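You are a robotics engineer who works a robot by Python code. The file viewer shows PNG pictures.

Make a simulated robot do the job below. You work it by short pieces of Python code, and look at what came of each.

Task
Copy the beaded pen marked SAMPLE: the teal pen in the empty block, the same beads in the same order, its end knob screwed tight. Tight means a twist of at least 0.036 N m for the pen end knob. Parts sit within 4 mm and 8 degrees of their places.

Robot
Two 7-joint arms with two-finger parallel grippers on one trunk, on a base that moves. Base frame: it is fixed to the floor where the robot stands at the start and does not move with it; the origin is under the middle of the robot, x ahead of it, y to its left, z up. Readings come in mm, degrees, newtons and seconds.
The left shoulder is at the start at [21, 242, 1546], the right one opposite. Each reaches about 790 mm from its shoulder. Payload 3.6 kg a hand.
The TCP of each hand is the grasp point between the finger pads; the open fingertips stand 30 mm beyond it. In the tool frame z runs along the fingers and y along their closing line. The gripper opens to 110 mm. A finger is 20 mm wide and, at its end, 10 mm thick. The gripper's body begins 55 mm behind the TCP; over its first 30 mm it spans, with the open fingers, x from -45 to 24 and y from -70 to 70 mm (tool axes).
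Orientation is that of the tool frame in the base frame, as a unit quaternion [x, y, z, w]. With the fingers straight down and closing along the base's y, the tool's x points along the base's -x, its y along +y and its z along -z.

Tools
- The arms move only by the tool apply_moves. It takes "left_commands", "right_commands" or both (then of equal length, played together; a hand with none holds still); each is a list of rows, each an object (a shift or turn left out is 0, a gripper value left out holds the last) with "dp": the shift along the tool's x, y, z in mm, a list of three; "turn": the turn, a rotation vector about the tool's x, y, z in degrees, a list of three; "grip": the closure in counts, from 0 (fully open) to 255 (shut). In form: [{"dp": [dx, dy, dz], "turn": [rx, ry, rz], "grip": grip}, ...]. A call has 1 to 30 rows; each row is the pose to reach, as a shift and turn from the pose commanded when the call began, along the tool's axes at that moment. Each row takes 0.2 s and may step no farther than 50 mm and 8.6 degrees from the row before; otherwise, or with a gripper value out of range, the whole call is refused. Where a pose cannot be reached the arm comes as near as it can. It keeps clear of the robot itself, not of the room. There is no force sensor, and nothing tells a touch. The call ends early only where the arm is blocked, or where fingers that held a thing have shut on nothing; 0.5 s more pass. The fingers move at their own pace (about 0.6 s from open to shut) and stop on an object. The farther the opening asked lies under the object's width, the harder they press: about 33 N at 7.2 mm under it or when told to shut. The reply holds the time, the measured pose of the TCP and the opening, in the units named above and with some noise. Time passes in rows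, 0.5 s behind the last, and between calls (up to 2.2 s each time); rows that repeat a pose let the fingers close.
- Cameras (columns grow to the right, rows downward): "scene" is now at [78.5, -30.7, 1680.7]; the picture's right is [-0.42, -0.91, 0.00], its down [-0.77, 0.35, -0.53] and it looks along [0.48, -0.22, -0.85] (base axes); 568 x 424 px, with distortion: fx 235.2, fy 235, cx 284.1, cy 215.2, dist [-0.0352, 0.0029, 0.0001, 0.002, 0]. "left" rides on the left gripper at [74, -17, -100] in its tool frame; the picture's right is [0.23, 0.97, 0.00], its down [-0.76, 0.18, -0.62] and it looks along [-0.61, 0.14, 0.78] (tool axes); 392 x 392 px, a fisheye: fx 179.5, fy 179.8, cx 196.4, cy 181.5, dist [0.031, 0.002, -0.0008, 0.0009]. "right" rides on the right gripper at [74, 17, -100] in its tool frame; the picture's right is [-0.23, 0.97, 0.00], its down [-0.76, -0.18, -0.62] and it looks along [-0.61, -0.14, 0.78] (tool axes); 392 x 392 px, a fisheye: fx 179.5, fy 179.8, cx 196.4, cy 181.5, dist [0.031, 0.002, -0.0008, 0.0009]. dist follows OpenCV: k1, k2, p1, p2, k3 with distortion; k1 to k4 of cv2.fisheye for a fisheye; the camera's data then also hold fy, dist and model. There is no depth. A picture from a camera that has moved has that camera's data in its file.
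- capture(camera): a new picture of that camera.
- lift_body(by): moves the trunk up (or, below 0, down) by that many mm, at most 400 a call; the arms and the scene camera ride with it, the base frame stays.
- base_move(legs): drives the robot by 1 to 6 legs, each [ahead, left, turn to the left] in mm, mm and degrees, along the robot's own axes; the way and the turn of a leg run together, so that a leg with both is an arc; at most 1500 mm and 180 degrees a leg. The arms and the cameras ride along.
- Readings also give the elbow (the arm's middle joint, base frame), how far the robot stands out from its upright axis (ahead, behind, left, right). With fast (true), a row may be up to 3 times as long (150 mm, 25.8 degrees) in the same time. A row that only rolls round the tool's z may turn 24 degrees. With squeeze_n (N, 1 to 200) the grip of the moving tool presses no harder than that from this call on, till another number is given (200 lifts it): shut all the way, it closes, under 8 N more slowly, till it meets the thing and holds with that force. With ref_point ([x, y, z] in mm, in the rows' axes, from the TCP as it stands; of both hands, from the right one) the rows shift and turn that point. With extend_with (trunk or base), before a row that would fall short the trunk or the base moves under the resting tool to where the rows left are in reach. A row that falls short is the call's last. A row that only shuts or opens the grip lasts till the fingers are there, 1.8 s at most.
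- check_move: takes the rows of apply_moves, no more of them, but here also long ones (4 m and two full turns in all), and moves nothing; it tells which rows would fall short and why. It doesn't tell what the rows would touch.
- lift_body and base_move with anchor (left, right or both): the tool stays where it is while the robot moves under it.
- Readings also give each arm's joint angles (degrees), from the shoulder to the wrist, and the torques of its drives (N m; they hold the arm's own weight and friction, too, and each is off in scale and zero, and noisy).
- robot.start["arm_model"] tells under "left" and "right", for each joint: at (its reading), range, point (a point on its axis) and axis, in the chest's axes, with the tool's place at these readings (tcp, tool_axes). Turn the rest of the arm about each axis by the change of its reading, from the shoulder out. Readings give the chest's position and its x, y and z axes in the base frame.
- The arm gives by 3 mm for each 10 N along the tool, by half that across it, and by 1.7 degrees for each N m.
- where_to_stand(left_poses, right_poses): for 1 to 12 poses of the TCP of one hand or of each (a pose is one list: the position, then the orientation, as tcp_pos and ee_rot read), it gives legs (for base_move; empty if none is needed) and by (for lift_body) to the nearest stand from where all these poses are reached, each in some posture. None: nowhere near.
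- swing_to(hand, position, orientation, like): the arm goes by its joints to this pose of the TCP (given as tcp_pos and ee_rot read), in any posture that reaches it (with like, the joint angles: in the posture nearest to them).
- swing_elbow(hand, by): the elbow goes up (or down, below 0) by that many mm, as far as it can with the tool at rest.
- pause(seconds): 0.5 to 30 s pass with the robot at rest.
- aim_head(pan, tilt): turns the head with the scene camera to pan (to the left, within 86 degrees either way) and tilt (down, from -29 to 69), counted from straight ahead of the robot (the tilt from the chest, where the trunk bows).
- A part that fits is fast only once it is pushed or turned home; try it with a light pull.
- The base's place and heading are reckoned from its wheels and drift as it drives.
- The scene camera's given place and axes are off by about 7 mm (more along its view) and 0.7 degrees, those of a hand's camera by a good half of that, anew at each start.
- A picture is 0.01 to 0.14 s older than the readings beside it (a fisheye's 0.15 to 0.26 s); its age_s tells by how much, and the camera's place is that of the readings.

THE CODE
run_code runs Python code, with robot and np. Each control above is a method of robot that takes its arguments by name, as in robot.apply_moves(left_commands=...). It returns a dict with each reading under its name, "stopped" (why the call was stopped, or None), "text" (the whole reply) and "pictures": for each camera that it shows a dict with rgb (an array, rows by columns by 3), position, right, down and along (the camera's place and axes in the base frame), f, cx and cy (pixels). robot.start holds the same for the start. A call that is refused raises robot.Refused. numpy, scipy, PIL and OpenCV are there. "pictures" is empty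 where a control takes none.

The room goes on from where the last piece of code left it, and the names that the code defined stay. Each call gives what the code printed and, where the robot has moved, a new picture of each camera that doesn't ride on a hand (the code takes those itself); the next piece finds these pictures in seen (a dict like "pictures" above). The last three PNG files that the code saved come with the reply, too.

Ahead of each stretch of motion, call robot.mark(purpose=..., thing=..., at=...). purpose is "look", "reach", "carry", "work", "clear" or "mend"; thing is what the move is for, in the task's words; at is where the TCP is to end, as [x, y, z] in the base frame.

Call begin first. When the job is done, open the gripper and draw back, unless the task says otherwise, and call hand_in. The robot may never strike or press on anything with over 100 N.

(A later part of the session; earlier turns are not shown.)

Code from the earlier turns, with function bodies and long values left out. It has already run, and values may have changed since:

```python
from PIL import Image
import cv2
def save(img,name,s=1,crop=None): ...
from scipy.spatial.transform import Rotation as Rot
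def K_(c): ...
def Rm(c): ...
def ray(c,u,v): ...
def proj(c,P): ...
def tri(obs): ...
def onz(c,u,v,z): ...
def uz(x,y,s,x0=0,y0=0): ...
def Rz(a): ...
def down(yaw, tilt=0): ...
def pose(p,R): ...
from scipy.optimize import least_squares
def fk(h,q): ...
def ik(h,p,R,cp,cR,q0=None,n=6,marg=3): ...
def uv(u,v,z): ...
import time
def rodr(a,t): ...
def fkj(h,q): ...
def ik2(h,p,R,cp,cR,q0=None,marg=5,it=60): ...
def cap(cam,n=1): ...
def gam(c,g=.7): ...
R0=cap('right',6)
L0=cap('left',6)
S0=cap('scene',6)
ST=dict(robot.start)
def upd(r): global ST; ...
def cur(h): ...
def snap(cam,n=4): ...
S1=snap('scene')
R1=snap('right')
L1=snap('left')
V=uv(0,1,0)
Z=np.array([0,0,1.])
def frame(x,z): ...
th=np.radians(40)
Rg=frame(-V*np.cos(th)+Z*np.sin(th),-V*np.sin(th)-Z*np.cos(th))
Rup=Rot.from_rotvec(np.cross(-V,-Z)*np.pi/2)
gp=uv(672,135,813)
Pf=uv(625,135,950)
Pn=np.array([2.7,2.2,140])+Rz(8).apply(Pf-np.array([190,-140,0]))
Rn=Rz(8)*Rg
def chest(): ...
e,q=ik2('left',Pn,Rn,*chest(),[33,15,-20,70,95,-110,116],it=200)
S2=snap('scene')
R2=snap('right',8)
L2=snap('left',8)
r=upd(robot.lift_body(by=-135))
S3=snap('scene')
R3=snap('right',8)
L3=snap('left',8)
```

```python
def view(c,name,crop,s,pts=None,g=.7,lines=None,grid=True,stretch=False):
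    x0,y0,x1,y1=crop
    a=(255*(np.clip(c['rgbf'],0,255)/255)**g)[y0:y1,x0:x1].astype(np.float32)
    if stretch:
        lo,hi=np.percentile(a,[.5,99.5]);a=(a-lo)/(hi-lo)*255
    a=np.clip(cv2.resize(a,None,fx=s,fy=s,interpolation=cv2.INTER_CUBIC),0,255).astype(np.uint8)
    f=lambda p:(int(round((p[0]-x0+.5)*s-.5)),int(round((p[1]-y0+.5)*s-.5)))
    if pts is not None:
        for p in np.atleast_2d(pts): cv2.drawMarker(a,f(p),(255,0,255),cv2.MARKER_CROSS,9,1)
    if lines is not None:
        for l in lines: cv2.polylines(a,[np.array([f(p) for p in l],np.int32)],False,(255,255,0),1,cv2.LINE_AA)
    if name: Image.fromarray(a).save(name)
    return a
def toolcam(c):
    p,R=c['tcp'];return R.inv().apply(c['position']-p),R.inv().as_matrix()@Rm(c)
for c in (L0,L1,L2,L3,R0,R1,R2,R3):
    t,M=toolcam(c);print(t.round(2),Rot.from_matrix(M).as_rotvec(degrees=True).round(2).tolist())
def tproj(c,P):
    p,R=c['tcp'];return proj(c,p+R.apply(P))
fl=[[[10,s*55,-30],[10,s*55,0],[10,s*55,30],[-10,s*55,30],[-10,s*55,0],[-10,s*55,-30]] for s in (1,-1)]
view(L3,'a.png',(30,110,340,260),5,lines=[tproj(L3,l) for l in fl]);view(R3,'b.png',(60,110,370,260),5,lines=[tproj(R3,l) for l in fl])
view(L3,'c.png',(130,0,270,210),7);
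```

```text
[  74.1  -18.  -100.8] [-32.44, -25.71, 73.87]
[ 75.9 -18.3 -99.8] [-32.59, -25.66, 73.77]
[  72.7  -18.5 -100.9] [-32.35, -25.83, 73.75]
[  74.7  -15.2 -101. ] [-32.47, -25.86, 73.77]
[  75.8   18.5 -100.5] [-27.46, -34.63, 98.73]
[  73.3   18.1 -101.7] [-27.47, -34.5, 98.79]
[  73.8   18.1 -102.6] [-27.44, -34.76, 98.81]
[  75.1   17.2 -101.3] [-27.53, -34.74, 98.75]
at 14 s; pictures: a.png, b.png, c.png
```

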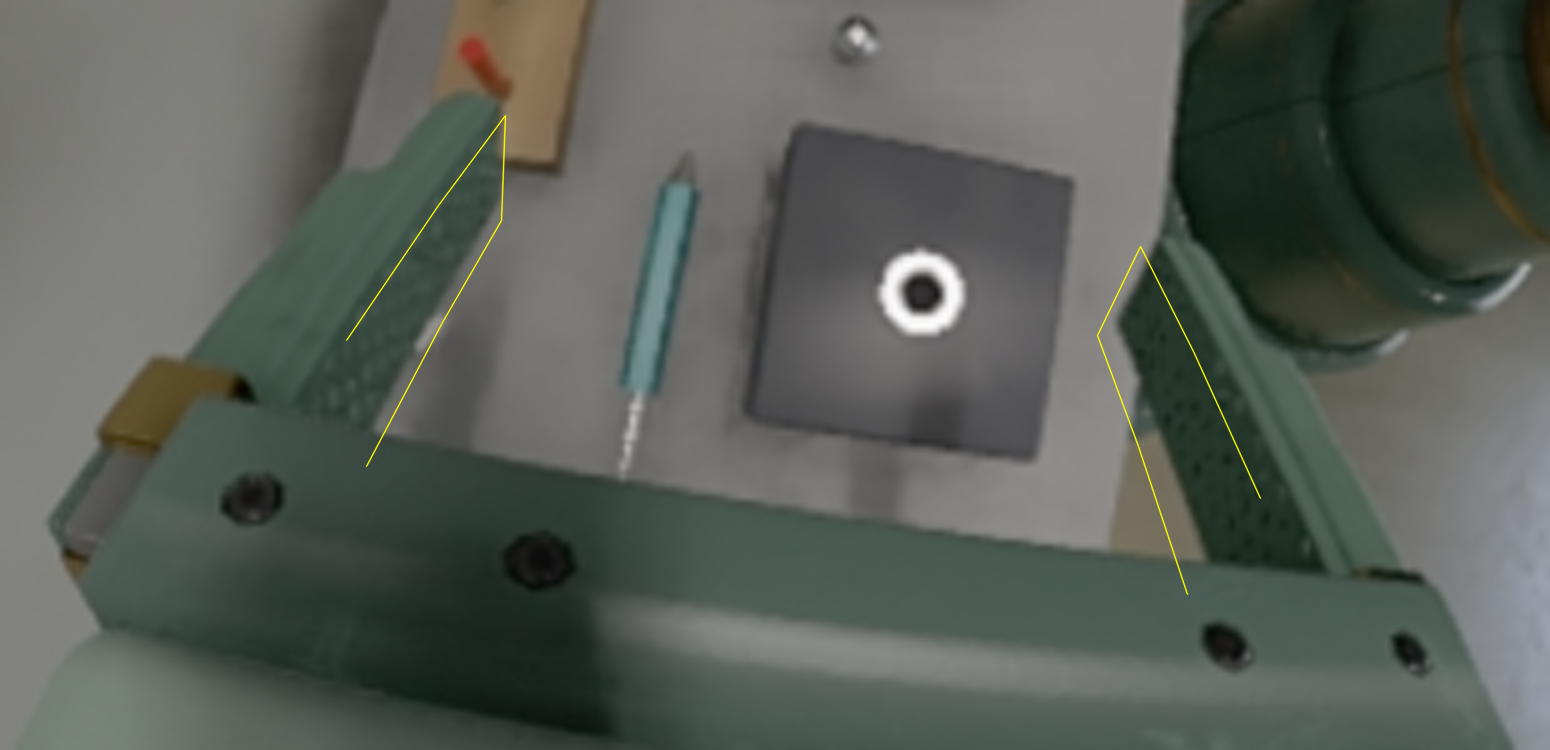

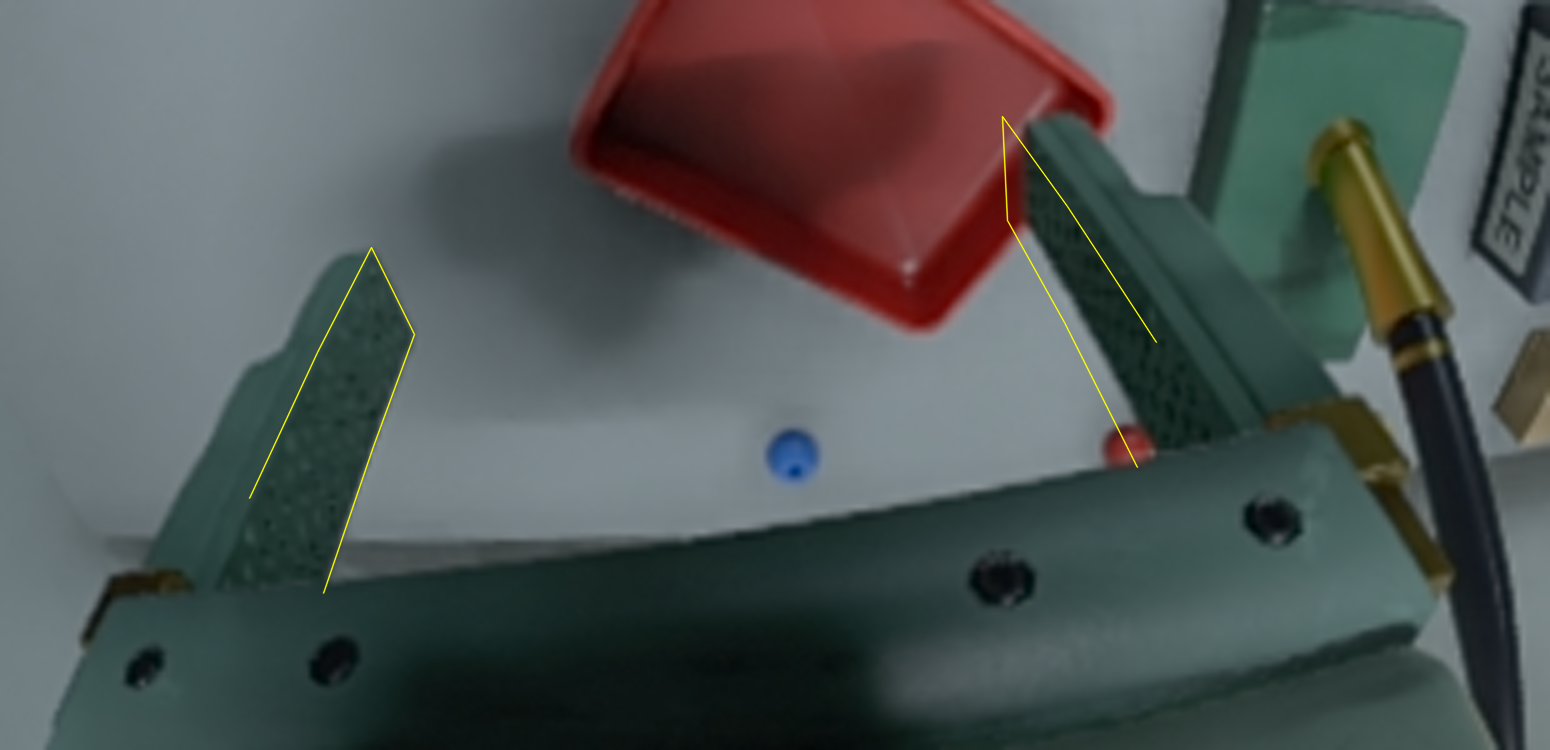

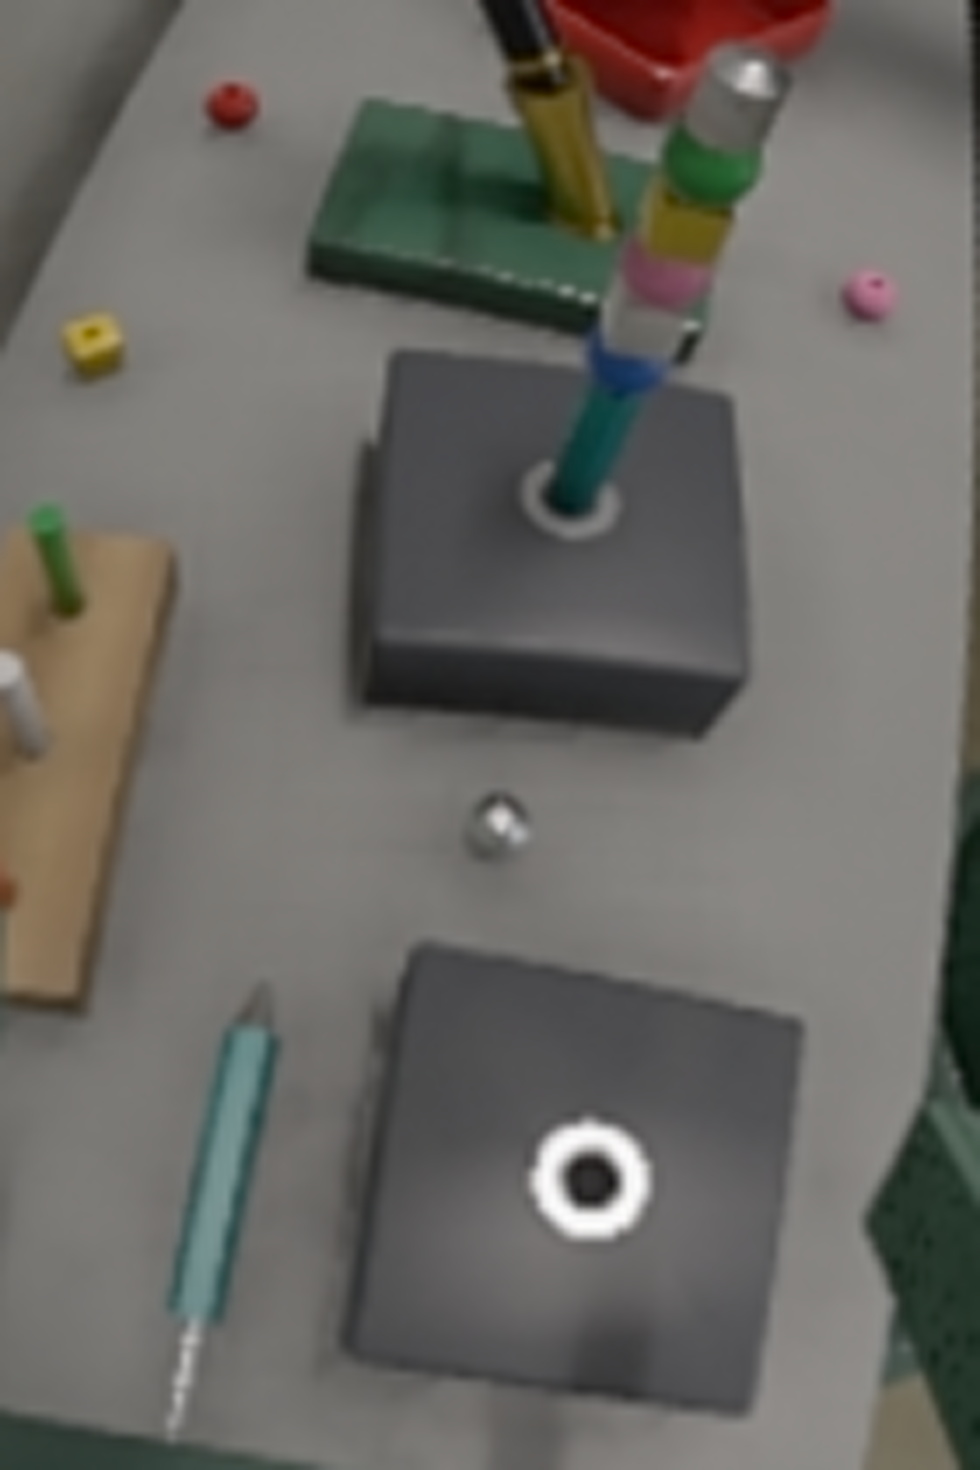

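```python
TC={'left':np.array([74.4,-17.37,-100.4]),'right':np.array([74.4,17.37,-100.4])}
def mount(s):
    a=np.radians(13.14);b=np.radians(38.52)
    rad=np.array([np.cos(a),s*np.sin(a),0]);al=-rad*np.sin(b)+Z*np.cos(b);ri=np.array([-s*np.sin(a),np.cos(a),0]);return np.stack([ri,np.cross(al,ri),al],1)
MC={'left':mount(-1),'right':mount(1)}
np.set_printoptions(precision=2,suppress=True,linewidth=150)
for h in MC:print(Rot.from_matrix(MC[h]).as_rotvec(degrees=True))
def Ro(c): return Rot.from_matrix(Rm(c)).as_matrix()
def tool(c):
    h=c['cam'];R=Ro(c)@MC[h].T;return c['position']-R@TC[h],R
IM=dict(L0=L0,L1=L1,L2=L2,L3=L3,R0=R0,R1=R1,R2=R2,R3=R3,S0=S0,S1=S1,S2=S2,S3=S3)
for k,c in IM.items():
    if k[0]!='S':print(k,tool(c)[0],c['tcp'][0],(Rot.from_matrix(tool(c)[1])*c['tcp'][1].inv()).as_rotvec(degrees=True))
def blob(c,u,v,r):
    a=c['rgbf']
    for _ in range(3):
        x0,y0=int(round(u)),int(round(v));R_=int(r+3)
        p=a[y0-R_:y0+R_+1,x0-R_:x0+R_+1];yy,xx=np.mgrid[y0-R_:y0+R_+1,x0-R_:x0+R_+1];d=np.hypot(xx-u,yy-v)
        bg=np.median(p[d>r+1.5],0);bn=bg/np.linalg.norm(bg);ch=np.linalg.norm(p-(p@bn)[...,None]*bn,axis=2)
        w=np.clip((ch/np.percentile(ch[d<r*.8],40)-.15)/.7,0,1)*(d<r+2.5)
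        u,v=(w*xx).sum()/w.sum(),(w*yy).sum()/w.sum()
    return u,v,np.sqrt(w.sum()/np.pi)
OBS=[]
init={'pink':dict(R0=(597,401),R1=(597,470),R2=(838,183),R3=(979,201),L2=(698,223),L3=(763,127)),
'blue':dict(R0=(470,559),R1=(448,642),R2=(637,466),R3=(656,603)),
'red':dict(R0=(568,570),R2=(786,469),L2=(487,160),L3=(490,45)),
'yellow':dict(R0=(665,580),L2=(445,255),L3=(430,148)),
'green':dict(R2=(1139,471),L1=(119,571),L0=(174,508)),
'purple':dict(R0=(939,465),R1=(1000,533),L0=(170,381),L1=(96,437))}
for k,d in init.items():
    o=[]
    for im,p in d.items():
        c=IM[im];u,v=uz(*p,3);P=onz(c,u,v,814);r=6.5*180/np.linalg.norm(P-c['position'])*1.1
        u,v,rr=blob(c,u,v,r);OBS.append((im,k,u,v,.25));o.append((c,u,v));print(k,im,round(u,2),round(v,2),round(rr/r*6.5*1.1,2))
    print(tri(o))
```

```text
[-32.48 -25.77  73.76]
[-27.38 -34.51  98.76]
L0 [ 431.57  445.12 1157.79] [ 431.4  445.8 1157.5] [ 0.03  0.09 -0.08]
L1 [ 431.15  445.16 1038.18] [ 432.7  445.8 1038.8] [0.14 0.02 0.04]
L2 [ 637.98  -43.52 1088.33] [ 636.2  -44.6 1089.1] [-0.06 -0.09  0.07]
L3 [635.86 -42.86 954.78] [637.7 -43.7 954.2] [ 0.03 -0.07  0.  ]
R0 [ 353.02 -290.24 1150.92] [ 354.2 -291.3 1150.7] [-0.04 -0.12  0.  ]
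R1 [ 354.49 -289.67 1032.4 ] [ 353.3 -290.5 1031.1] [ 0.06 -0.05 -0.01]
R2 [ 495.69 -475.84 1031.98] [ 494.8 -476.1 1029.5] [-0.13 -0.17 -0.11]
R3 [ 493.96 -475.76  896.77] [ 494.3 -475.5  895.6] [-0.09 -0.22 -0.04]
pink R0 198.45 133.6 7.94
pink R1 198.83 156.54 7.68
pink R2 279.3 60.55 8.22
pink R3 326.84 66.83 8.16
pink L2 232.39 73.65 8.24
pink L3 253.99 41.47 8.11
(array([ 465.73, -312.61,  813.35]), [2.7, 2.6, 1.2, 2.0, 5.5, 1.5])
blue R0 156.15 186.23 8.06
blue R1 148.79 214.12 7.84
blue R2 211.88 155.47 7.59
blue R3 218.23 201.19 7.36
(array([ 612.17, -486.4 ,  808.16]), [0.4, 1.5, 0.3, 1.3])
red R0 188.88 190.04 7.95
red R2 261.62 156.45 7.5
red L2 161.95 52.78 7.95
red L3 162.72 14.21 8.14
(array([ 649.15, -386.09,  813.59]), [2.4, 0.7, 4.1, 1.7])
yellow R0 221.37 193.49 8.57
yellow L2 148.01 84.35 8.29
yellow L3 142.85 48.34 7.98
(array([ 687.54, -285.26,  815.24]), [2.9, 3.9, 1.7])
green R2 379.73 156.79 9.61
green L1 38.89 190.36 8.8
green L0 57.03 168.89 8.99
(array([766.81,  -5.41, 809.6 ]), [5.3, 2.0, 3.6])
purple R0 313.06 154.79 8.72
purple R1 333.1 177.65 8.85
purple L0 55.47 126.86 8.79
purple L1 30.88 145.4 8.96
(array([593.45,  32.51, 813.48]), [2.7, 3.9, 3.6, 3.1])
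at 14 s; pictures: none, as the robot has not moved
```

```python
r=robot.capture(camera='left');print(r['taken'], {k:v for k,v in r['pictures']['left'].items() if k!='rgb'},L3['position'])
r=robot.capture(camera='right');print(r['pictures']['right']['position'],R3['position'])
print(seen['scene']['position'],S3['position'],robot.capture(camera='scene')['pictures']['scene']['position'])
r=robot.check_move(left_commands=[{'dp':[0,0,50]}]);print(r)
L3b=snap('left',8);R3b=snap('right',8)
for a,b,k in ((L3,L3b,(254,41.5,4)),(R3,R3b,(326.8,66.8,7))):print(blob(a,*k),blob(b,*k))
```

```text
{'position': array([ 654.1,  -40.5, 1079.6]), 'right': array([-0.98,  0.11,  0.14]), 'down': array([ 0.11,  0.99, -0.01]), 'along': array([-0.14,  0.  , -0.99]), 'f': 179.5, 'cx': 196.4, 'cy': 181.5, 'fy': 179.8, 'dist': array([ 0.03,  0.  , -0.  ,  0.  ]), 'model': 'fisheye', 'age_s': 0.202} [ 654.1  -40.5 1079.6]
[ 422.4 -448.   996.9] [ 422.4 -448.   996.9]
[ 289.6 -184.2 1424.2] [ 289.6 -184.2 1424.2] [ 289.6 -184.2 1424.2]
{'stopped': None, 'text': 'every row is in reach', 'every row is in reach': '', 'pictures': {}}
(np.float64(253.9954478492032), np.float64(41.495158355564925), np.float32(3.732086)) (np.float64(254.0016901130646), np.float64(41.50093528019473), np.float32(3.7516289))
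(np.float64(326.87750014019633), np.float64(66.81728098365349), np.float32(6.618362)) (np.float64(326.8843811787277), np.float64(66.82007570269612), np.float32(6.6131253))
at 14 s; pictures: scene
```

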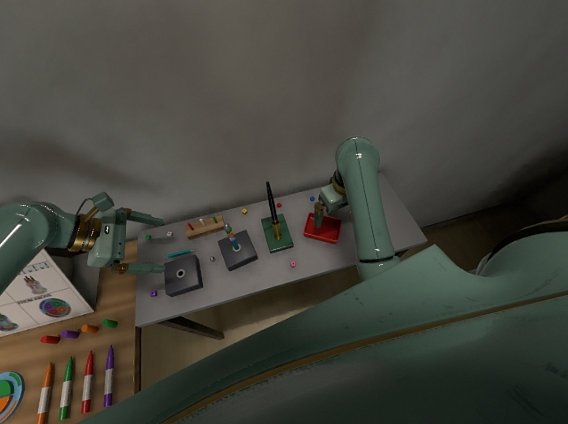

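```python
from scipy.ndimage import map_coordinates
PAR={'dleft':np.zeros(6),'dright':np.zeros(6),'dscene':np.zeros(6),'odo':np.zeros(3),
'pink':np.array([465.7,-312.6,814]),'blue':np.array([612,-486.4,814]),'red':np.array([649,-386,814.]),'yellow':np.array([687.5,-285.3,814]),'green':np.array([766,-5.4,814]),'purple':np.array([593.5,32.5,814]),
'fing':np.array([10,0.,30])}
PRI={'dleft':(np.zeros(6),np.array([3,3,4,.5,.5,.5])),'dright':(np.zeros(6),np.array([3,3,4,.5,.5,.5])),'dscene':(np.zeros(6),np.array([6,6,10,.7,.7,.7])),'odo':(np.zeros(3),np.array([5,5,.5])),'fing':(np.array([10,0,30.]),np.array([.3,.15,.4]))}
PRE={'L0','L1','R0','R1','S0','S1'}
PSD=np.array([.3,.3,.3,.04,.04,.04])
def reg(k,c=None):
    if c is not None:IM[k]=c
    IM[k]['Ro']=Ro(IM[k]);IM[k]['name']=k;PAR['n'+k]=np.zeros(6);PRI['n'+k]=(np.zeros(6),PSD)
for k in IM:reg(k)
def rv(v): return cv2.Rodrigues(np.radians(np.array(v,float)))[0]
def CC(k,P=None):
    P=P or PAR;c=IM[k];d=P['d'+c['cam']];n=P['n'+k];R=c['Ro'];p=c['position']+R@d[:3]+n[:3];R=rv(n[3:])@R@rv(d[3:])
    if k in PRE:
        o=P['odo'];Q=rv([0,0,o[2]]);ctr=np.array([600,-200,0]);p=Q@(p-ctr)+ctr+np.r_[o[:2],0];R=Q@R
    o=dict(c);o.update(position=p,right=R[:,0],down=R[:,1],along=R[:,2]);return o
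def TL(k,P=None): # corrected tool pose
    P=P or PAR;c=CC(k,P);d=P['d'+c['cam']];R=Rm(c)@rv(d[3:]).T;p=c['position']-R@d[:3];Rt=R@MC[c['cam']].T;return p-Rt@TC[c['cam']],Rt
def seg(a,b,n=10,m=.12): 
    t=np.linspace(m,1-m,n)[:,None];return np.array(a,float)*(1-t)+np.array(b,float)*t
def circ(c,r,a0=0,a1=360,n=24):
    a=np.radians(np.linspace(a0,a1,n));return np.array(c)+r*np.stack([np.cos(a),np.sin(a),0*a],1)
EDG={} # (image,name)->dict(fn,sd)
def edge(im,name,fn,sd=.3,pol=0): EDG[(im,name)]=dict(fn=fn,sd=sd,pol=pol)
def measure(keys=None,w=2.5):
    for (im,name),e in EDG.items():
        if keys is not None and im not in keys and (im,name) not in keys:continue
        c=CC(im);p=proj(c,e['fn'](PAR,im,c));t=np.gradient(p,axis=0,edge_order=2);t/=np.linalg.norm(t,axis=1)[:,None];nr=np.stack([-t[:,1],t[:,0]],1)
        s=np.arange(-w-.5,w+.51,.1);pr=0
        for o in (-.6,0,.6):
            q=p[:,None]+nr[:,None]*s[None,:,None]+o*t[:,None]
            pr=pr+np.stack([map_coordinates(c['rgbf'][...,j],[q[...,1],q[...,0]],order=3,prefilter=False,mode='nearest') for j in range(3)],-1)/3
        dg=pr[:,10:]-pr[:,:-10];g=np.linalg.norm(dg,axis=2);ss=s[5:-5]
        if isinstance(e['pol'],np.ndarray): g=np.abs(dg@e['pol'])
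        elif e['pol']: g=np.maximum(0,e['pol']*dg.sum(2))
        i=g.argmax(1);e['ok']=(i>0)&(i<len(ss)-1)&(g.max(1)>4);e['obs']=p+nr*ss[i][:,None];e['n']=nr
def resid(P,ims,free,detail=False):
    cs={k:CC(k,P) for k in ims};out={}
    for im,k,u,v,sd in OBS:
        if im in cs:
            X=k(P,im,cs[im]) if callable(k) else P[k][:3]
            out[(im,k if not callable(k) else getattr(k,'nm',id(k)))]=(proj(cs[im],X)-[u,v],sd)
    for (im,name),e in EDG.items():
        if im in cs and 'ok' in e and e['ok'].any():
            r=((proj(cs[im],e['fn'](P,im,cs[im]))-e['obs'])*e['n']).sum(1)[e['ok']];out[(im,name)]=(r,e['sd']*np.sqrt(len(r)/3))
    if detail:return out
    return np.concatenate([r/s for r,s in out.values()]+[(P[k]-PRI[k][0])/PRI[k][1] for k in free if k in PRI]+[f(P) for f in CON])
CON=[]
def solve(ims=None,free=None,show=True):
    ims=ims or [k for k in IM if any(o[0]==k for o in OBS) or any(e[0]==k for e in EDG)]
    if free is None: free=[k for k in PAR if not(k[0]=='n' and k[1:] in IM)]+['n'+k for k in ims]
    sz=np.cumsum([0]+[len(PAR[k]) for k in free])
    def un(x):
        P=dict(PAR)
        for i,k in enumerate(free):P[k]=x[sz[i]:sz[i+1]]
        return P
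    x0=np.concatenate([PAR[k] for k in free]).astype(float)
    o=least_squares(lambda x:np.r_[resid(un(x+x0),ims,free),x/300],np.zeros(len(x0)),loss='soft_l1',f_scale=1.5,max_nfev=25,x_scale='jac',ftol=1e-5)
    PAR.update(un(o.x+x0));sd=np.sqrt(np.diag(np.linalg.inv(o.jac.T@o.jac)))
    if show:
        print('cost',round(o.cost,1))
        for i,k in enumerate(free):
            if show==2 or not(k[0]=='n' and k[1:] in IM):print(k,PAR[k],'+-',sd[sz[i]:sz[i+1]])
def report(ims,th=0):
    for k,(r,s) in resid(PAR,ims,[],True).items():
        if np.sqrt((r**2).mean())>th:print(k,r if len(r)==2 else (len(r),round(r.mean(),2),round(r.std(),2)))
def fingers(im,w,which=None):
    for s in (1,-1):
        def mk(kind,s=s):
            def fn(P,im,c):
                a,dy,z=P['fing'];y=s*((w if not isinstance(w,str) else P[w][0])/2+dy);p,R=TL(im,P)
                L={'end':seg([a,y,z],[-a,y,z],8,.2),'far':seg([-a,y,z],[-a,y,-12],12,.1)}[kind]
                return p+L@R.T
            return fn
        for kind in ('end','far'):
            if which is None or (kind,s) in which: edge(im,f'f{kind}{s}',mk(kind),.3)
def fc(x,s):
    def fn(P,im,c):
        p,R=TL(im,P);return p+R@np.array([x,s*55,30.])
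    return fn
tmp=[('L3',fc(10,-1),*uz(503,104,5,30,110),1),('L3',fc(-10,-1),*uz(498,208,5,30,110),1),('L3',fc(-10,1),*uz(1118,325,5,30,110),1),('R3',fc(10,-1),*uz(372,251,5,60,110),1),('R3',fc(-10,-1),*uz(414,337,5,60,110),1),('R3',fc(10,1),*uz(1025,122,5,60,110),1),('R3',fc(-10,1),*uz(1028,224,5,60,110),1)]
OBS+=tmp
PAR['hole']=np.array([590,-64,845.]);PAR['shole']=np.array([585,-210,845.])
t2=[('L3','hole',*uz(591,1180,7,130,0),.4),('L2','hole',*uz(594,520,3),.5),('R2','hole',*uz(1143,464,14,305,75),.4),('L3','shole',*uz(571,497,7,130,0),.5),('R2','shole',*uz(492,526,14,305,75),.5),('R0','shole',*uz(390,448,16,220,140),.5)]
OBS+=t2
t0=time.time();solve(show=2);print(time.time()-t0);report(list(IM))
```

```text
cost 24.6
dleft [-2.77  0.77  4.46 -0.2   0.97  0.04] +- [1.08 0.74 1.39 0.17 0.29 0.16]
dright [-3.08  1.05  3.18  0.7   0.34 -0.38] +- [0.74 0.75 1.05 0.22 0.19 0.16]
dscene [-0.  0. -0.  0.  0. -0.] +- [6.   6.   9.99 0.7  0.7  0.7 ]
odo [ 1.06 -3.04 -0.23] +- [1.47 1.11 0.17]
pink [ 462.75 -313.66  809.56] +- [0.88 0.85 1.42]
blue [ 609.01 -487.04  805.58] +- [1.66 0.8  1.96]
red [ 646.33 -385.88  807.05] +- [1.12 0.88 1.28]
yellow [ 684.81 -285.23  807.71] +- [1.11 1.16 1.48]
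green [770.09   3.77 803.45] +- [1.94 2.52 2.47]
purple [600.25  36.14 803.32] +- [2.1  1.6  2.32]
fing [10. -0. 30.] +- [0.3  0.15 0.4 ]
hole [592.92 -54.11 837.5 ] +- [1.07 0.88 1.91]
shole [ 577.02 -207.93  836.39] +- [1.11 1.02 1.48]
nL0 [ 0.02  0.01  0.01  0.   -0.    0.01] +- [0.29 0.29 0.29 0.04 0.04 0.04]
nL1 [-0.07 -0.02 -0.03  0.    0.01 -0.01] +- [0.3  0.3  0.29 0.04 0.04 0.04]
nL2 [-0.36  0.21 -0.04  0.03  0.05 -0.03] +- [0.42 0.33 0.29 0.04 0.05 0.05]
nL3 [ 0.76 -0.25  0.06 -0.03 -0.04  0.05] +- [0.64 0.34 0.29 0.04 0.05 0.05]
nR0 [ 0.28  0.06  0.17  0.02 -0.07 -0.  ] +- [0.37 0.29 0.33 0.04 0.07 0.04]
nR1 [-0.21 -0.05 -0.18 -0.01  0.04 -0.  ] +- [0.33 0.29 0.32 0.04 0.05 0.04]
nR2 [-0.39 -0.02 -0.09 -0.01  0.04  0.01] +- [0.41 0.28 0.3  0.04 0.05 0.04]
nR3 [ 0.2   0.06  0.08  0.01 -0.01 -0.  ] +- [0.33 0.29 0.3  0.04 0.04 0.04]
2.227344036102295
('R0', 'pink') [0.04 0.21]
('R1', 'pink') [-0.06 -0.13]
('R2', 'pink') [-0.08 -0.26]
('R3', 'pink') [0.06 0.13]
('L2', 'pink') [0.27 0.09]
('L3', 'pink') [-0.23 -0.04]
('R0', 'blue') [-0.02  0.1 ]
('R1', 'blue') [-0.03 -0.14]
('R2', 'blue') [-0.01 -0.01]
('R3', 'blue') [0.03 0.02]
('R0', 'red') [ 0.11 -0.06]
('R2', 'red') [-0.04 -0.07]
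('L2', 'red') [0.13 0.04]
('L3', 'red') [-0.19 -0.14]
('R0', 'yellow') [-0.06  0.03]
('L2', 'yellow') [0.2  0.11]
('L3', 'yellow') [-0.13 -0.05]
('R2', 'green') [-0.01 -0.02]
('L1', 'green') [-0.06 -0.05]
('L0', 'green') [0.06 0.08]
('R0', 'purple') [0.15 0.51]
('R1', 'purple') [-0.09 -0.17]
('L0', 'purple') [-0.03 -0.01]
('L1', 'purple') [ 0.01 -0.1 ]
('L3', 140036203684992) [ 0.87 -0.51]
('L3', 140036203685152) [0.76 0.53]
('L3', 140036203684672) [-0.85  1.01]
('R3', 140036203684832) [ 0.21 -0.27]
('R3', 140036203688352) [0.4  0.73]
('R3', 140036203684512) [-0.44 -0.28]
('R3', 140036203685952) [-0.54  0.69]
('L3', 'hole') [-0.05 -0.15]
('L2', 'hole') [0.07 0.36]
('R2', 'hole') [ 0.02 -0.03]
('L3', 'shole') [-0.2  -0.13]
('R2', 'shole') [ 0.05 -0.34]
('R0', 'shole') [0.11 0.06]
at 14 s; pictures: none, as the robot has not moved
```

```python
PSD=np.array([.5,.5,.5,.06,.06,.06])
def reg(k,c=None):
    if c is not None:IM[k]=c
    c=IM[k];c['Ro']=Ro(c);c['name']=k;m=np.zeros(6)
    if c['cam']!='scene':
        p,R=tool(c);m[:3]=(c['tcp'][0]-p)/2;m[3:]=(c['tcp'][1]*Rot.from_matrix(R).inv()).as_rotvec(degrees=True)/3
    PAR['n'+k]=m.copy();PRI['n'+k]=(m,PSD)
for k in IM:reg(k)
PAR['zt']=np.array([801.]);PAR['bh']=np.array([6.2]);PRI['bh']=(np.array([6.2]),np.array([.6]))
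CON=[lambda P:np.array([(P[k][2]-P['zt'][0]-P['bh'][0])/s for k,s in (('pink',.3),('blue',.3),('red',.3),('green',.4),('yellow',.6),('purple',.6))])]
solve(show=False)
c=CC('L3')
cs=[onz(c,*uz(*p,7,130,0),837.5) for p in [(415,940),(806,1020),(750,1418),(343,1358)]];print(np.array(cs),np.linalg.norm(np.diff(cs,axis=0),axis=1))
cb=[onz(c,*uz(*p,7,130,0),837.5) for p in [(391,350),(733,395),(748,680),(372,638)]];print(np.array(cb),np.linalg.norm(np.diff(cb,axis=0),axis=1))
ang=lambda d:np.degrees(np.arctan2(d[1],d[0]))
PAR['blk']=np.array([ang(cs[0]-cs[1]),ang(cb[0]-cb[1]),40,10.5,5.5]) # yawA,yawB,half,ring R,hole r
def bc(P,b,i,top=True):
    c=P['hole' if b==0 else 'shole'];h=P['blk'][2];sx,sy=[(1,-1),(-1,-1),(-1,1),(1,1)][i]
    q=c+rv([0,0,P['blk'][b]])@np.array([sx*h,sy*h,0]);q[2]=c[2]-P['bz'][0] if top else P['zt'][0];return q
PAR['bz']=np.array([.5]);PRI['bz']=(np.array([.5]),np.array([1.]))
CON.append(lambda P:np.array([(P['hole'][2]-P['shole'][2])/.1]))
def btop(im,b,i,sd=.35): edge(im,f'b{b}t{i}',lambda P,im,c:seg(bc(P,b,i),bc(P,b,(i+1)%4),10),sd)
def bbot(im,b,i,sd=.5): edge(im,f'b{b}b{i}',lambda P,im,c:seg(bc(P,b,i,0),bc(P,b,(i+1)%4,0),10),sd)
def ring(im,b,a0=0,a1=360,inner=True,sd=.15):
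    k='hole' if b==0 else 'shole'
    edge(im,f'ring{b}',lambda P,im,c:circ(P[k],P['blk'][3],a0,a1),sd,-1 if 0 else 0)
    if b==0 and inner: edge(im,'hole',lambda P,im,c:circ(P[k],P['blk'][4],a0,a1),sd*1.5)
for im in ('L2','L3'):
    for i in range(4):btop(im,0,i)
    for i in (1,3):btop(im,1,i)
    bbot(im,1,2);ring(im,0,inner=im=='L3')
ring('L3',1,-30,210);ring('R2',1,130,360);btop('R2',1,3);bbot('R2',1,0);bbot('R2',1,1);bbot('R2',0,0);bbot('R3',1,0)
pa=onz(c,*uz(252,1030,7,130,0),806);pb=onz(c,*uz(196,1318,7,130,0),806);pt=onz(c,*uz(264,982,7,130,0),806);print(pa,pb,pt,np.linalg.norm(pa-pb),np.linalg.norm(pt-pb),ang(pt-pb))
PAR['pen']=np.array([pb[0],pb[1],ang(pt-pb),5.]) # shoulder x,y, yaw of tip, radius
def cyl(a,b,r,c,s,n=10,m=.08):
    L=seg(a,b,n,m);ax=(b-a)/np.linalg.norm(b-a);v=L-c['position'];nr=np.cross(v,ax);nr/=np.linalg.norm(nr,axis=1)[:,None];return L+s*r*nr
def penw(P,t):
    x,y,a,r=P['pen'];return np.array([x+t*np.cos(np.radians(a)),y+t*np.sin(np.radians(a)),P['zt'][0]+r])
RED=np.array([1.,0,0])
def penedges(im,t0=0,t1=62):
    for s in (1,-1):edge(im,f'pen{s}',lambda P,im,c,s=s:cyl(penw(P,t0),penw(P,t1),P['pen'][3],c,s),.25,0)
penedges('L3');fingers('L3',110);fingers('R3',110.2);fingers('L1',110);fingers('R2',110.2)
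OBS=[o for o in OBS if o not in tmp]
measure(w=2);solve(show=False);measure(w=1.3);solve();report(list(IM),.25)
def over(im,name,crop,s,**kw):
    c=CC(im);l=[proj(c,e['fn'](PAR,im,c)) for (i,n),e in EDG.items() if i==im];p=[e['obs'][e['ok']] for (i,n),e in EDG.items() if i==im and 'ok' in e]
    return view(c,name,crop,s,lines=l+kw.pop('lines',[]),pts=np.concatenate(p) if p else None,**kw)
over('L3','a.png',(90,40,300,220),7);over('R2','b.png',(100,60,392,240),5);
```

```text
[[ 623.94 -103.93  837.5 ]
 [ 544.94  -82.55  837.5 ]
 [ 567.2    -3.3   837.5 ]
 [ 646.38  -25.35  837.5 ]] [81.85 82.32 82.19]
[[ 614.81 -249.74  837.5 ]
 [ 533.7  -239.51  837.5 ]
 [ 545.44 -159.3   837.5 ]
 [ 626.02 -170.44  837.5 ]] [81.75 81.07 81.34]
[657.09 -95.53 806.  ] [675.35 -35.39 806.  ] [ 653.54 -105.88  806.  ] 62.85003826642099 73.78436714185354 -107.19097539547757
cost 105.4
dleft [-0.31  2.23  5.35 -0.14  0.18  0.08] +- [0.41 0.5  0.56 0.12 0.14 0.09]
dright [-2.51  0.99  2.91  0.29  0.22 -0.31] +- [0.43 0.5  0.56 0.14 0.15 0.08]
dscene [ 0. -0. -0. -0.  0.  0.] +- [6.   6.   9.99 0.7  0.7  0.7 ]
odo [-0.69 -1.1  -0.32] +- [1.11 1.09 0.16]
pink [ 464.52 -312.95  807.27] +- [0.63 0.58 0.89]
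blue [ 609.37 -487.29  807.11] +- [0.89 0.67 0.92]
red [ 647.99 -386.18  807.04] +- [0.78 0.74 0.92]
yellow [ 686.71 -285.27  807.51] +- [0.78 0.89 1.03]
green [768.99  -1.66 807.02] +- [1.33 1.56 0.96]
purple [598.4   33.79 807.24] +- [1.38 1.21 0.96]
fing [ 9.94  0.04 29.95] +- [0.29 0.15 0.39]
hole [595.07 -53.35 838.69] +- [0.62 0.58 0.86]
shole [ 579.17 -206.03  838.69] +- [0.61 0.57 0.85]
zt [800.67] +- [0.96]
bh [6.46] +- [0.48]
blk [-14.88  -6.79  41.49  11.12   5.91] +- [0.4  0.47 0.19 0.09 0.18]
bz [2.75] +- [0.68]
pen [ 650.12 -133.28 -109.5     3.38] +- [ 72.74 284.68   2.51   0.95]
('R2', 'pink') [ 0.2  -0.35]
('R2', 'hole') [1.06 0.3 ]
('L3', 'shole') [ 0.01 -0.54]
('R2', 'shole') [1.9  0.18]
('R0', 'shole') [0.68 0.53]
('L2', 'b0t2') (10, np.float64(0.3), np.float64(0.17))
('L2', 'b0t3') (10, np.float64(0.67), np.float64(0.19))
('L2', 'b1t3') (6, np.float64(-0.09), np.float64(0.64))
('L2', 'b1b2') (10, np.float64(-0.47), np.float64(0.16))
('L2', 'ring0') (24, np.float64(-0.26), np.float64(0.18))
('L3', 'b0t3') (4, np.float64(-0.75), np.float64(0.88))
('L3', 'b1t3') (10, np.float64(-0.02), np.float64(0.48))
('L3', 'b1b2') (10, np.float64(-0.71), np.float64(0.27))
('L3', 'ring1') (17, np.float64(0.04), np.float64(0.35))
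('R2', 'ring1') (15, np.float64(0.39), np.float64(0.56))
('R2', 'b1b0') (10, np.float64(0.93), np.float64(0.16))
('R2', 'b1b1') (10, np.float64(-0.26), np.float64(0.15))
('R3', 'b1b0') (10, np.float64(0.33), np.float64(0.18))
('L3', 'pen1') (10, np.float64(-0.0), np.float64(0.25))
('L1', 'fend1') (8, np.float64(-0.06), np.float64(0.3))
at 14 s; pictures: a.png, b.png
```

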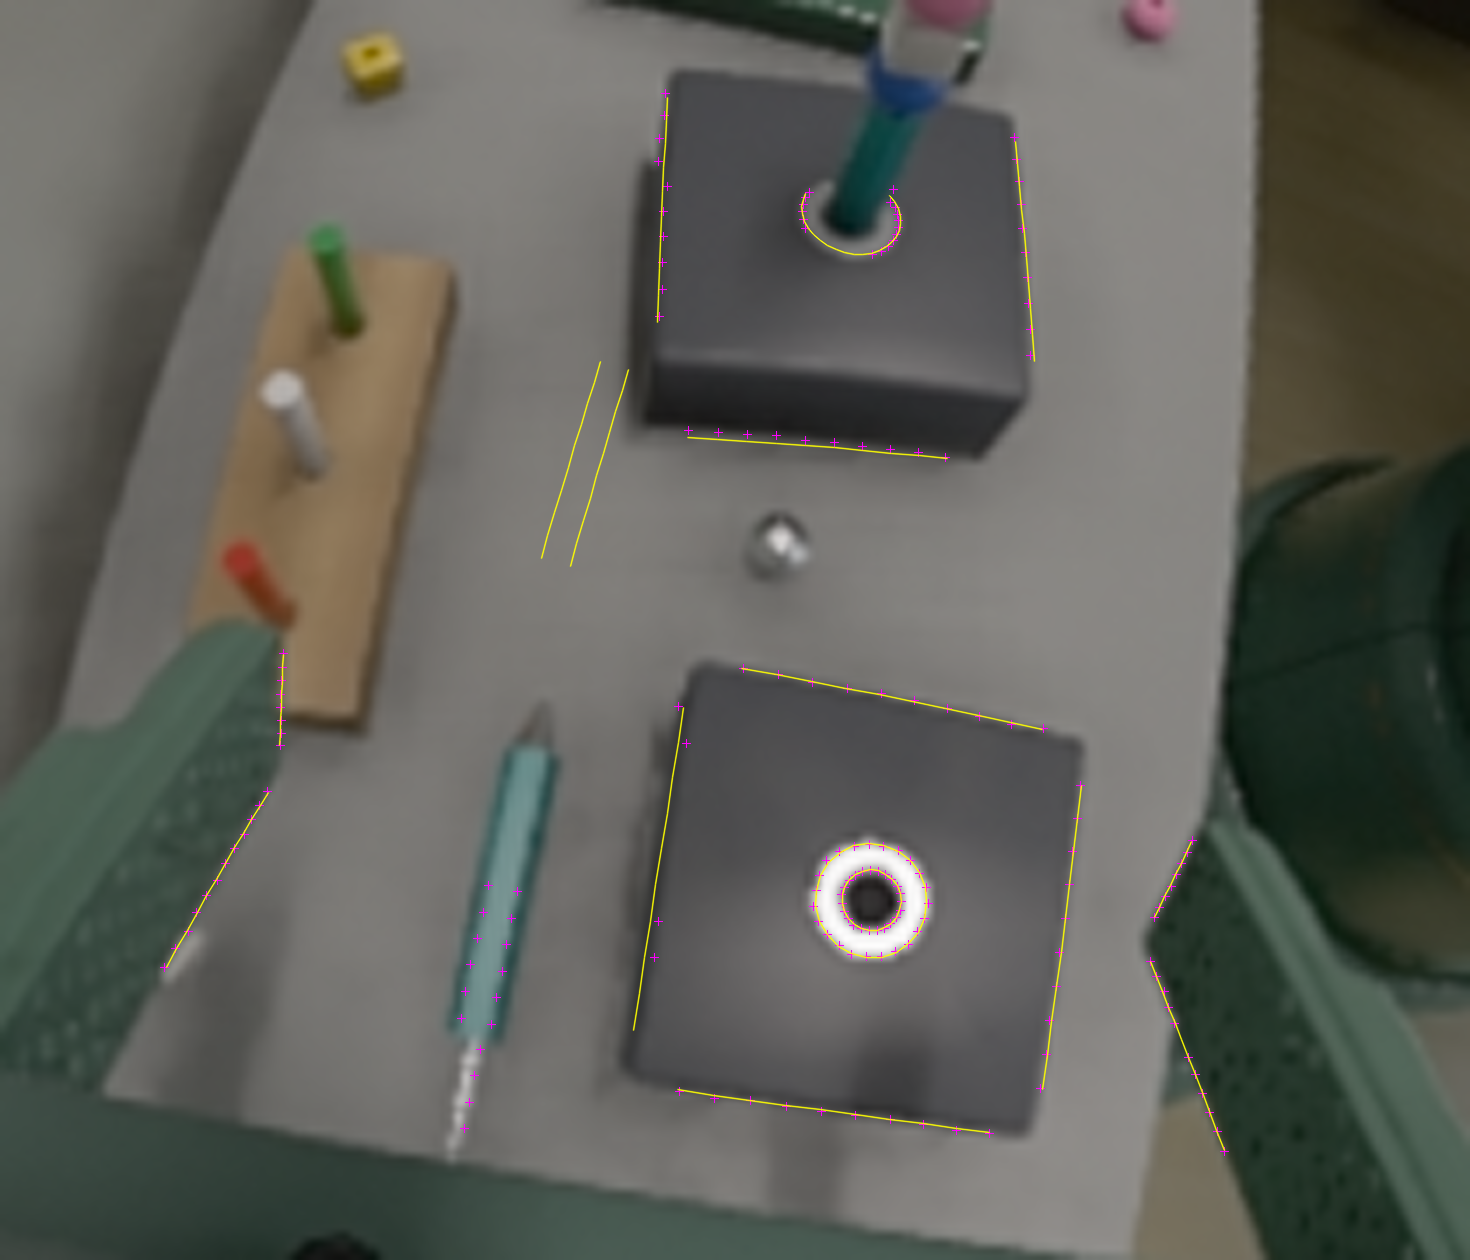

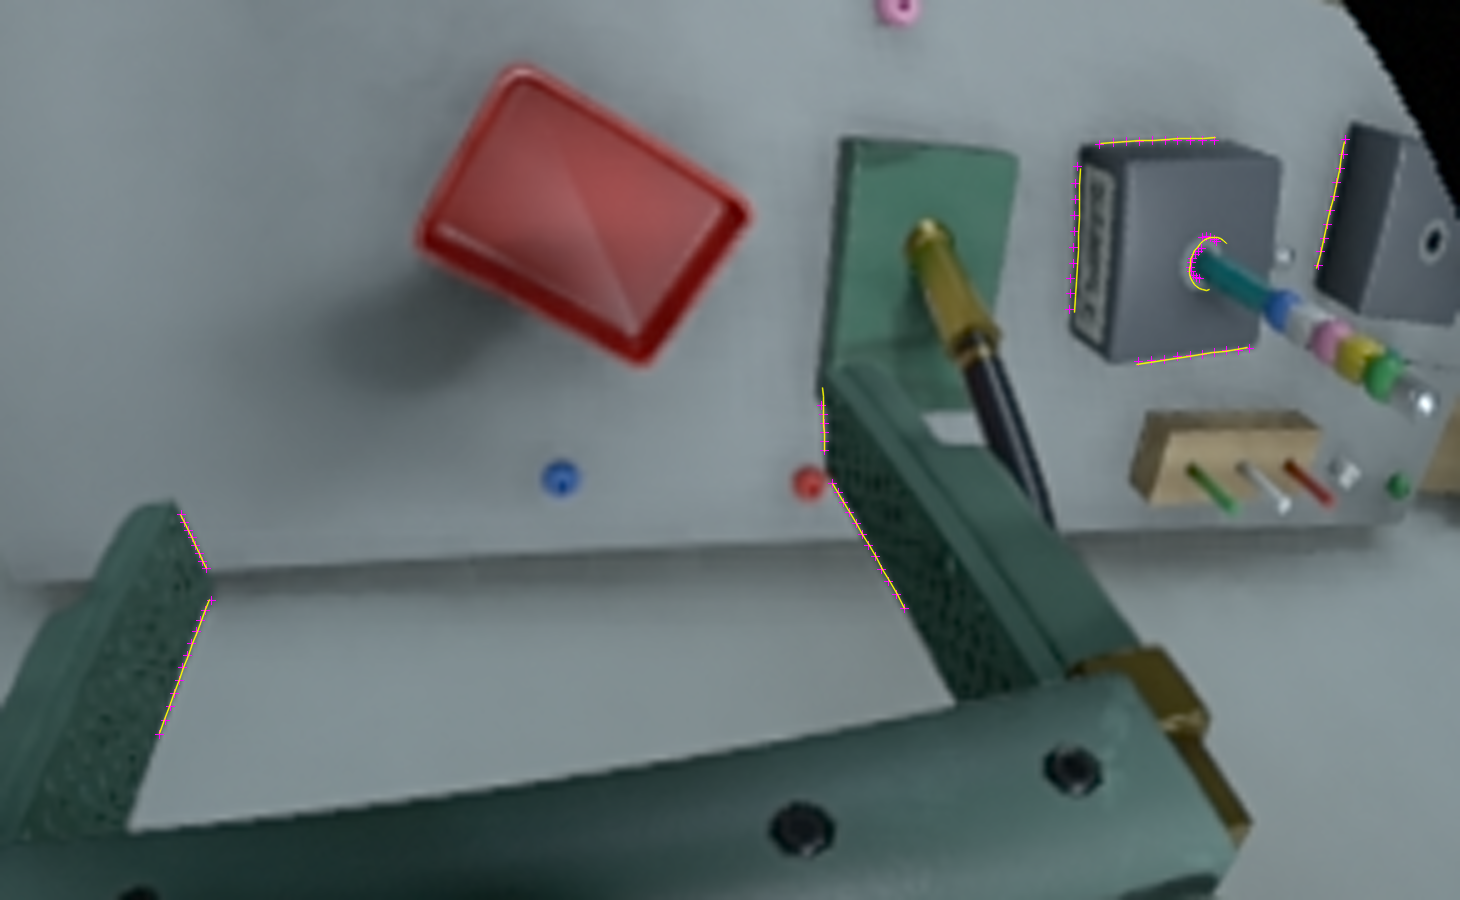

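```python
def bc(P,b,i,top=True):
    c=P['hole' if b==0 else 'shole'];h=P['blk'][2];sx,sy=[(1,-1),(-1,-1),(-1,1),(1,1)][i]
    q=c+rv([0,0,P['blk'][b]])@np.array([sx*h,sy*h,0]);q[2]=c[2]-P['bz'][0] if top else P['zt'][0]+P['bz'][1];return q
PAR['bz']=np.array([1.,1]);PRI['bz']=(np.array([1.,1]),np.array([1.5,2]))
def ring(im,b,a0=0,a1=360,inner=True,sd=.15):
    k='hole' if b==0 else 'shole'
    edge(im,f'ring{b}',lambda P,im,c:circ(P[k],P['blk'][3],a0,a1),sd,-1)
    if b==0 and inner: edge(im,'hole',lambda P,im,c:circ(P[k],P['blk'][4],a0,a1),sd*1.5,1)
for k in [('L2','b0t3'),('L3','b0t3'),('L2','b1t3'),('L3','b1t3')]:EDG.pop(k)
ring('L2',0,inner=False,sd=.3);ring('L3',0);ring('L3',1,-10,190);ring('R2',1,150,350);ring('R2',0,inner=False,sd=.25)
PAR['pen']=np.array([pb[0],pb[1],ang(pt-pb),5.]);PAR['plen']=np.array([62.8])
TEAL=np.array([-1,.5,.5])
def across(a,b,c,t,r=3.):
    ax=(b-a)/np.linalg.norm(b-a);q=a+ax*t;nr=np.cross(q-c['position'],ax);nr/=np.linalg.norm(nr);return seg(q-r*nr,q+r*nr,5,0)
def endarc(a,b,c,t,r,out):
    ax=(b-a)/np.linalg.norm(b-a);q=a+ax*t;v=q-c['position'];nr=np.cross(v,ax);nr/=np.linalg.norm(nr);w=np.cross(nr,ax);w*=-np.sign(w@v)
    an=np.radians(np.linspace(-45,45,6))[:,None];return q+r*(np.cos(an)*w+np.sin(an)*nr)
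def penedges(im,t0=0,t1=62,f=None,ends=(0,1)):
    f=f or (lambda P,im,t:penw(P,t))
    for s in (1,-1):edge(im,f'pen{s}',lambda P,im,c,s=s:cyl(f(P,im,t0),f(P,im,t1),P['pen'][3],c,s),.25,TEAL)
    if 0 in ends:edge(im,'pene0',lambda P,im,c:endarc(f(P,im,0),f(P,im,60),c,0,P['pen'][3],-1),.5,TEAL)
    if 1 in ends:edge(im,'pene1',lambda P,im,c:endarc(f(P,im,0),f(P,im,60),c,P['plen'][0],P['pen'][3],1),.5,TEAL)
penedges('L3')
measure(w=2.5);solve(show=False);measure(w=1.5);solve();report(list(IM),.3)
over('L3','a.png',(90,40,300,220),7);over('R2','b.png',(300,70,392,170),12);
for n,a,b in [('blue',(628,358),(722,660)),('pink',(667,268),(860,745)),('green',(712,165),(1005,843)),('top',(752,72),(1120,915))]:
    print(n,tri([(CC('L3'),*uz(*a,7,130,0)),(CC('R2'),*uz(*b,14,305,75))]))
print('desk pen top',tri([(CC('L2'),*uz(521,52,3)),(CC('S2'),268,205)]))
```

```text
cost 33.4
dleft [-0.32  2.19  5.27 -0.12  0.19  0.11] +- [0.39 0.51 0.57 0.12 0.14 0.08]
dright [-2.54  0.88  2.79  0.28  0.23 -0.4 ] +- [0.37 0.5  0.58 0.13 0.13 0.08]
dscene [-0.  0. -0. -0.  0. -0.] +- [6.   6.   9.99 0.7  0.7  0.7 ]
odo [-1.12 -1.41 -0.29] +- [1.1  1.05 0.16]
pink [ 464.12 -313.3   807.26] +- [0.61 0.58 0.88]
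blue [ 609.06 -487.26  807.18] +- [0.89 0.62 0.91]
red [ 647.77 -386.14  807.12] +- [0.76 0.69 0.9 ]
yellow [ 686.68 -285.61  807.49] +- [0.76 0.86 1.01]
green [767.49  -1.46 807.08] +- [1.24 1.48 0.94]
purple [597.26  33.59 807.19] +- [1.33 1.18 0.95]
fing [ 9.86  0.07 29.98] +- [0.3  0.15 0.39]
hole [594.54 -53.69 835.56] +- [0.64 0.58 0.83]
shole [ 578.76 -207.63  835.55] +- [0.61 0.52 0.82]
zt [800.94] +- [1.04]
bh [6.24] +- [0.58]
blk [-15.11  -7.7   42.08  11.3    5.98] +- [0.42 0.54 0.25 0.09 0.18]
bz [2.7  0.53] +- [0.8  0.84]
pen [ 675.85  -35.18 -107.4     6.03] +- [0.81 0.75 0.55 0.15]
plen [61.76] +- [0.65]
('L1', 'fend1') (8, np.float64(-0.07), np.float64(0.3))
('R2', 'fend1') (7, np.float64(-0.18), np.float64(0.51))
blue (array([ 578.56, -207.4 ,  884.81]), [0.4, 0.4])
pink (array([ 578.49, -207.  ,  911.08]), [0.5, 0.5])
green (array([ 578.57, -206.77,  936.85]), [0.7, 0.7])
top (array([ 577.7 , -207.54,  956.23]), [0.2, 0.2])
desk pen top (array([ 631.93, -358.6 ,  962.07]), [9.3, 9.3])
at 14 s; pictures: a.png, b.png
```

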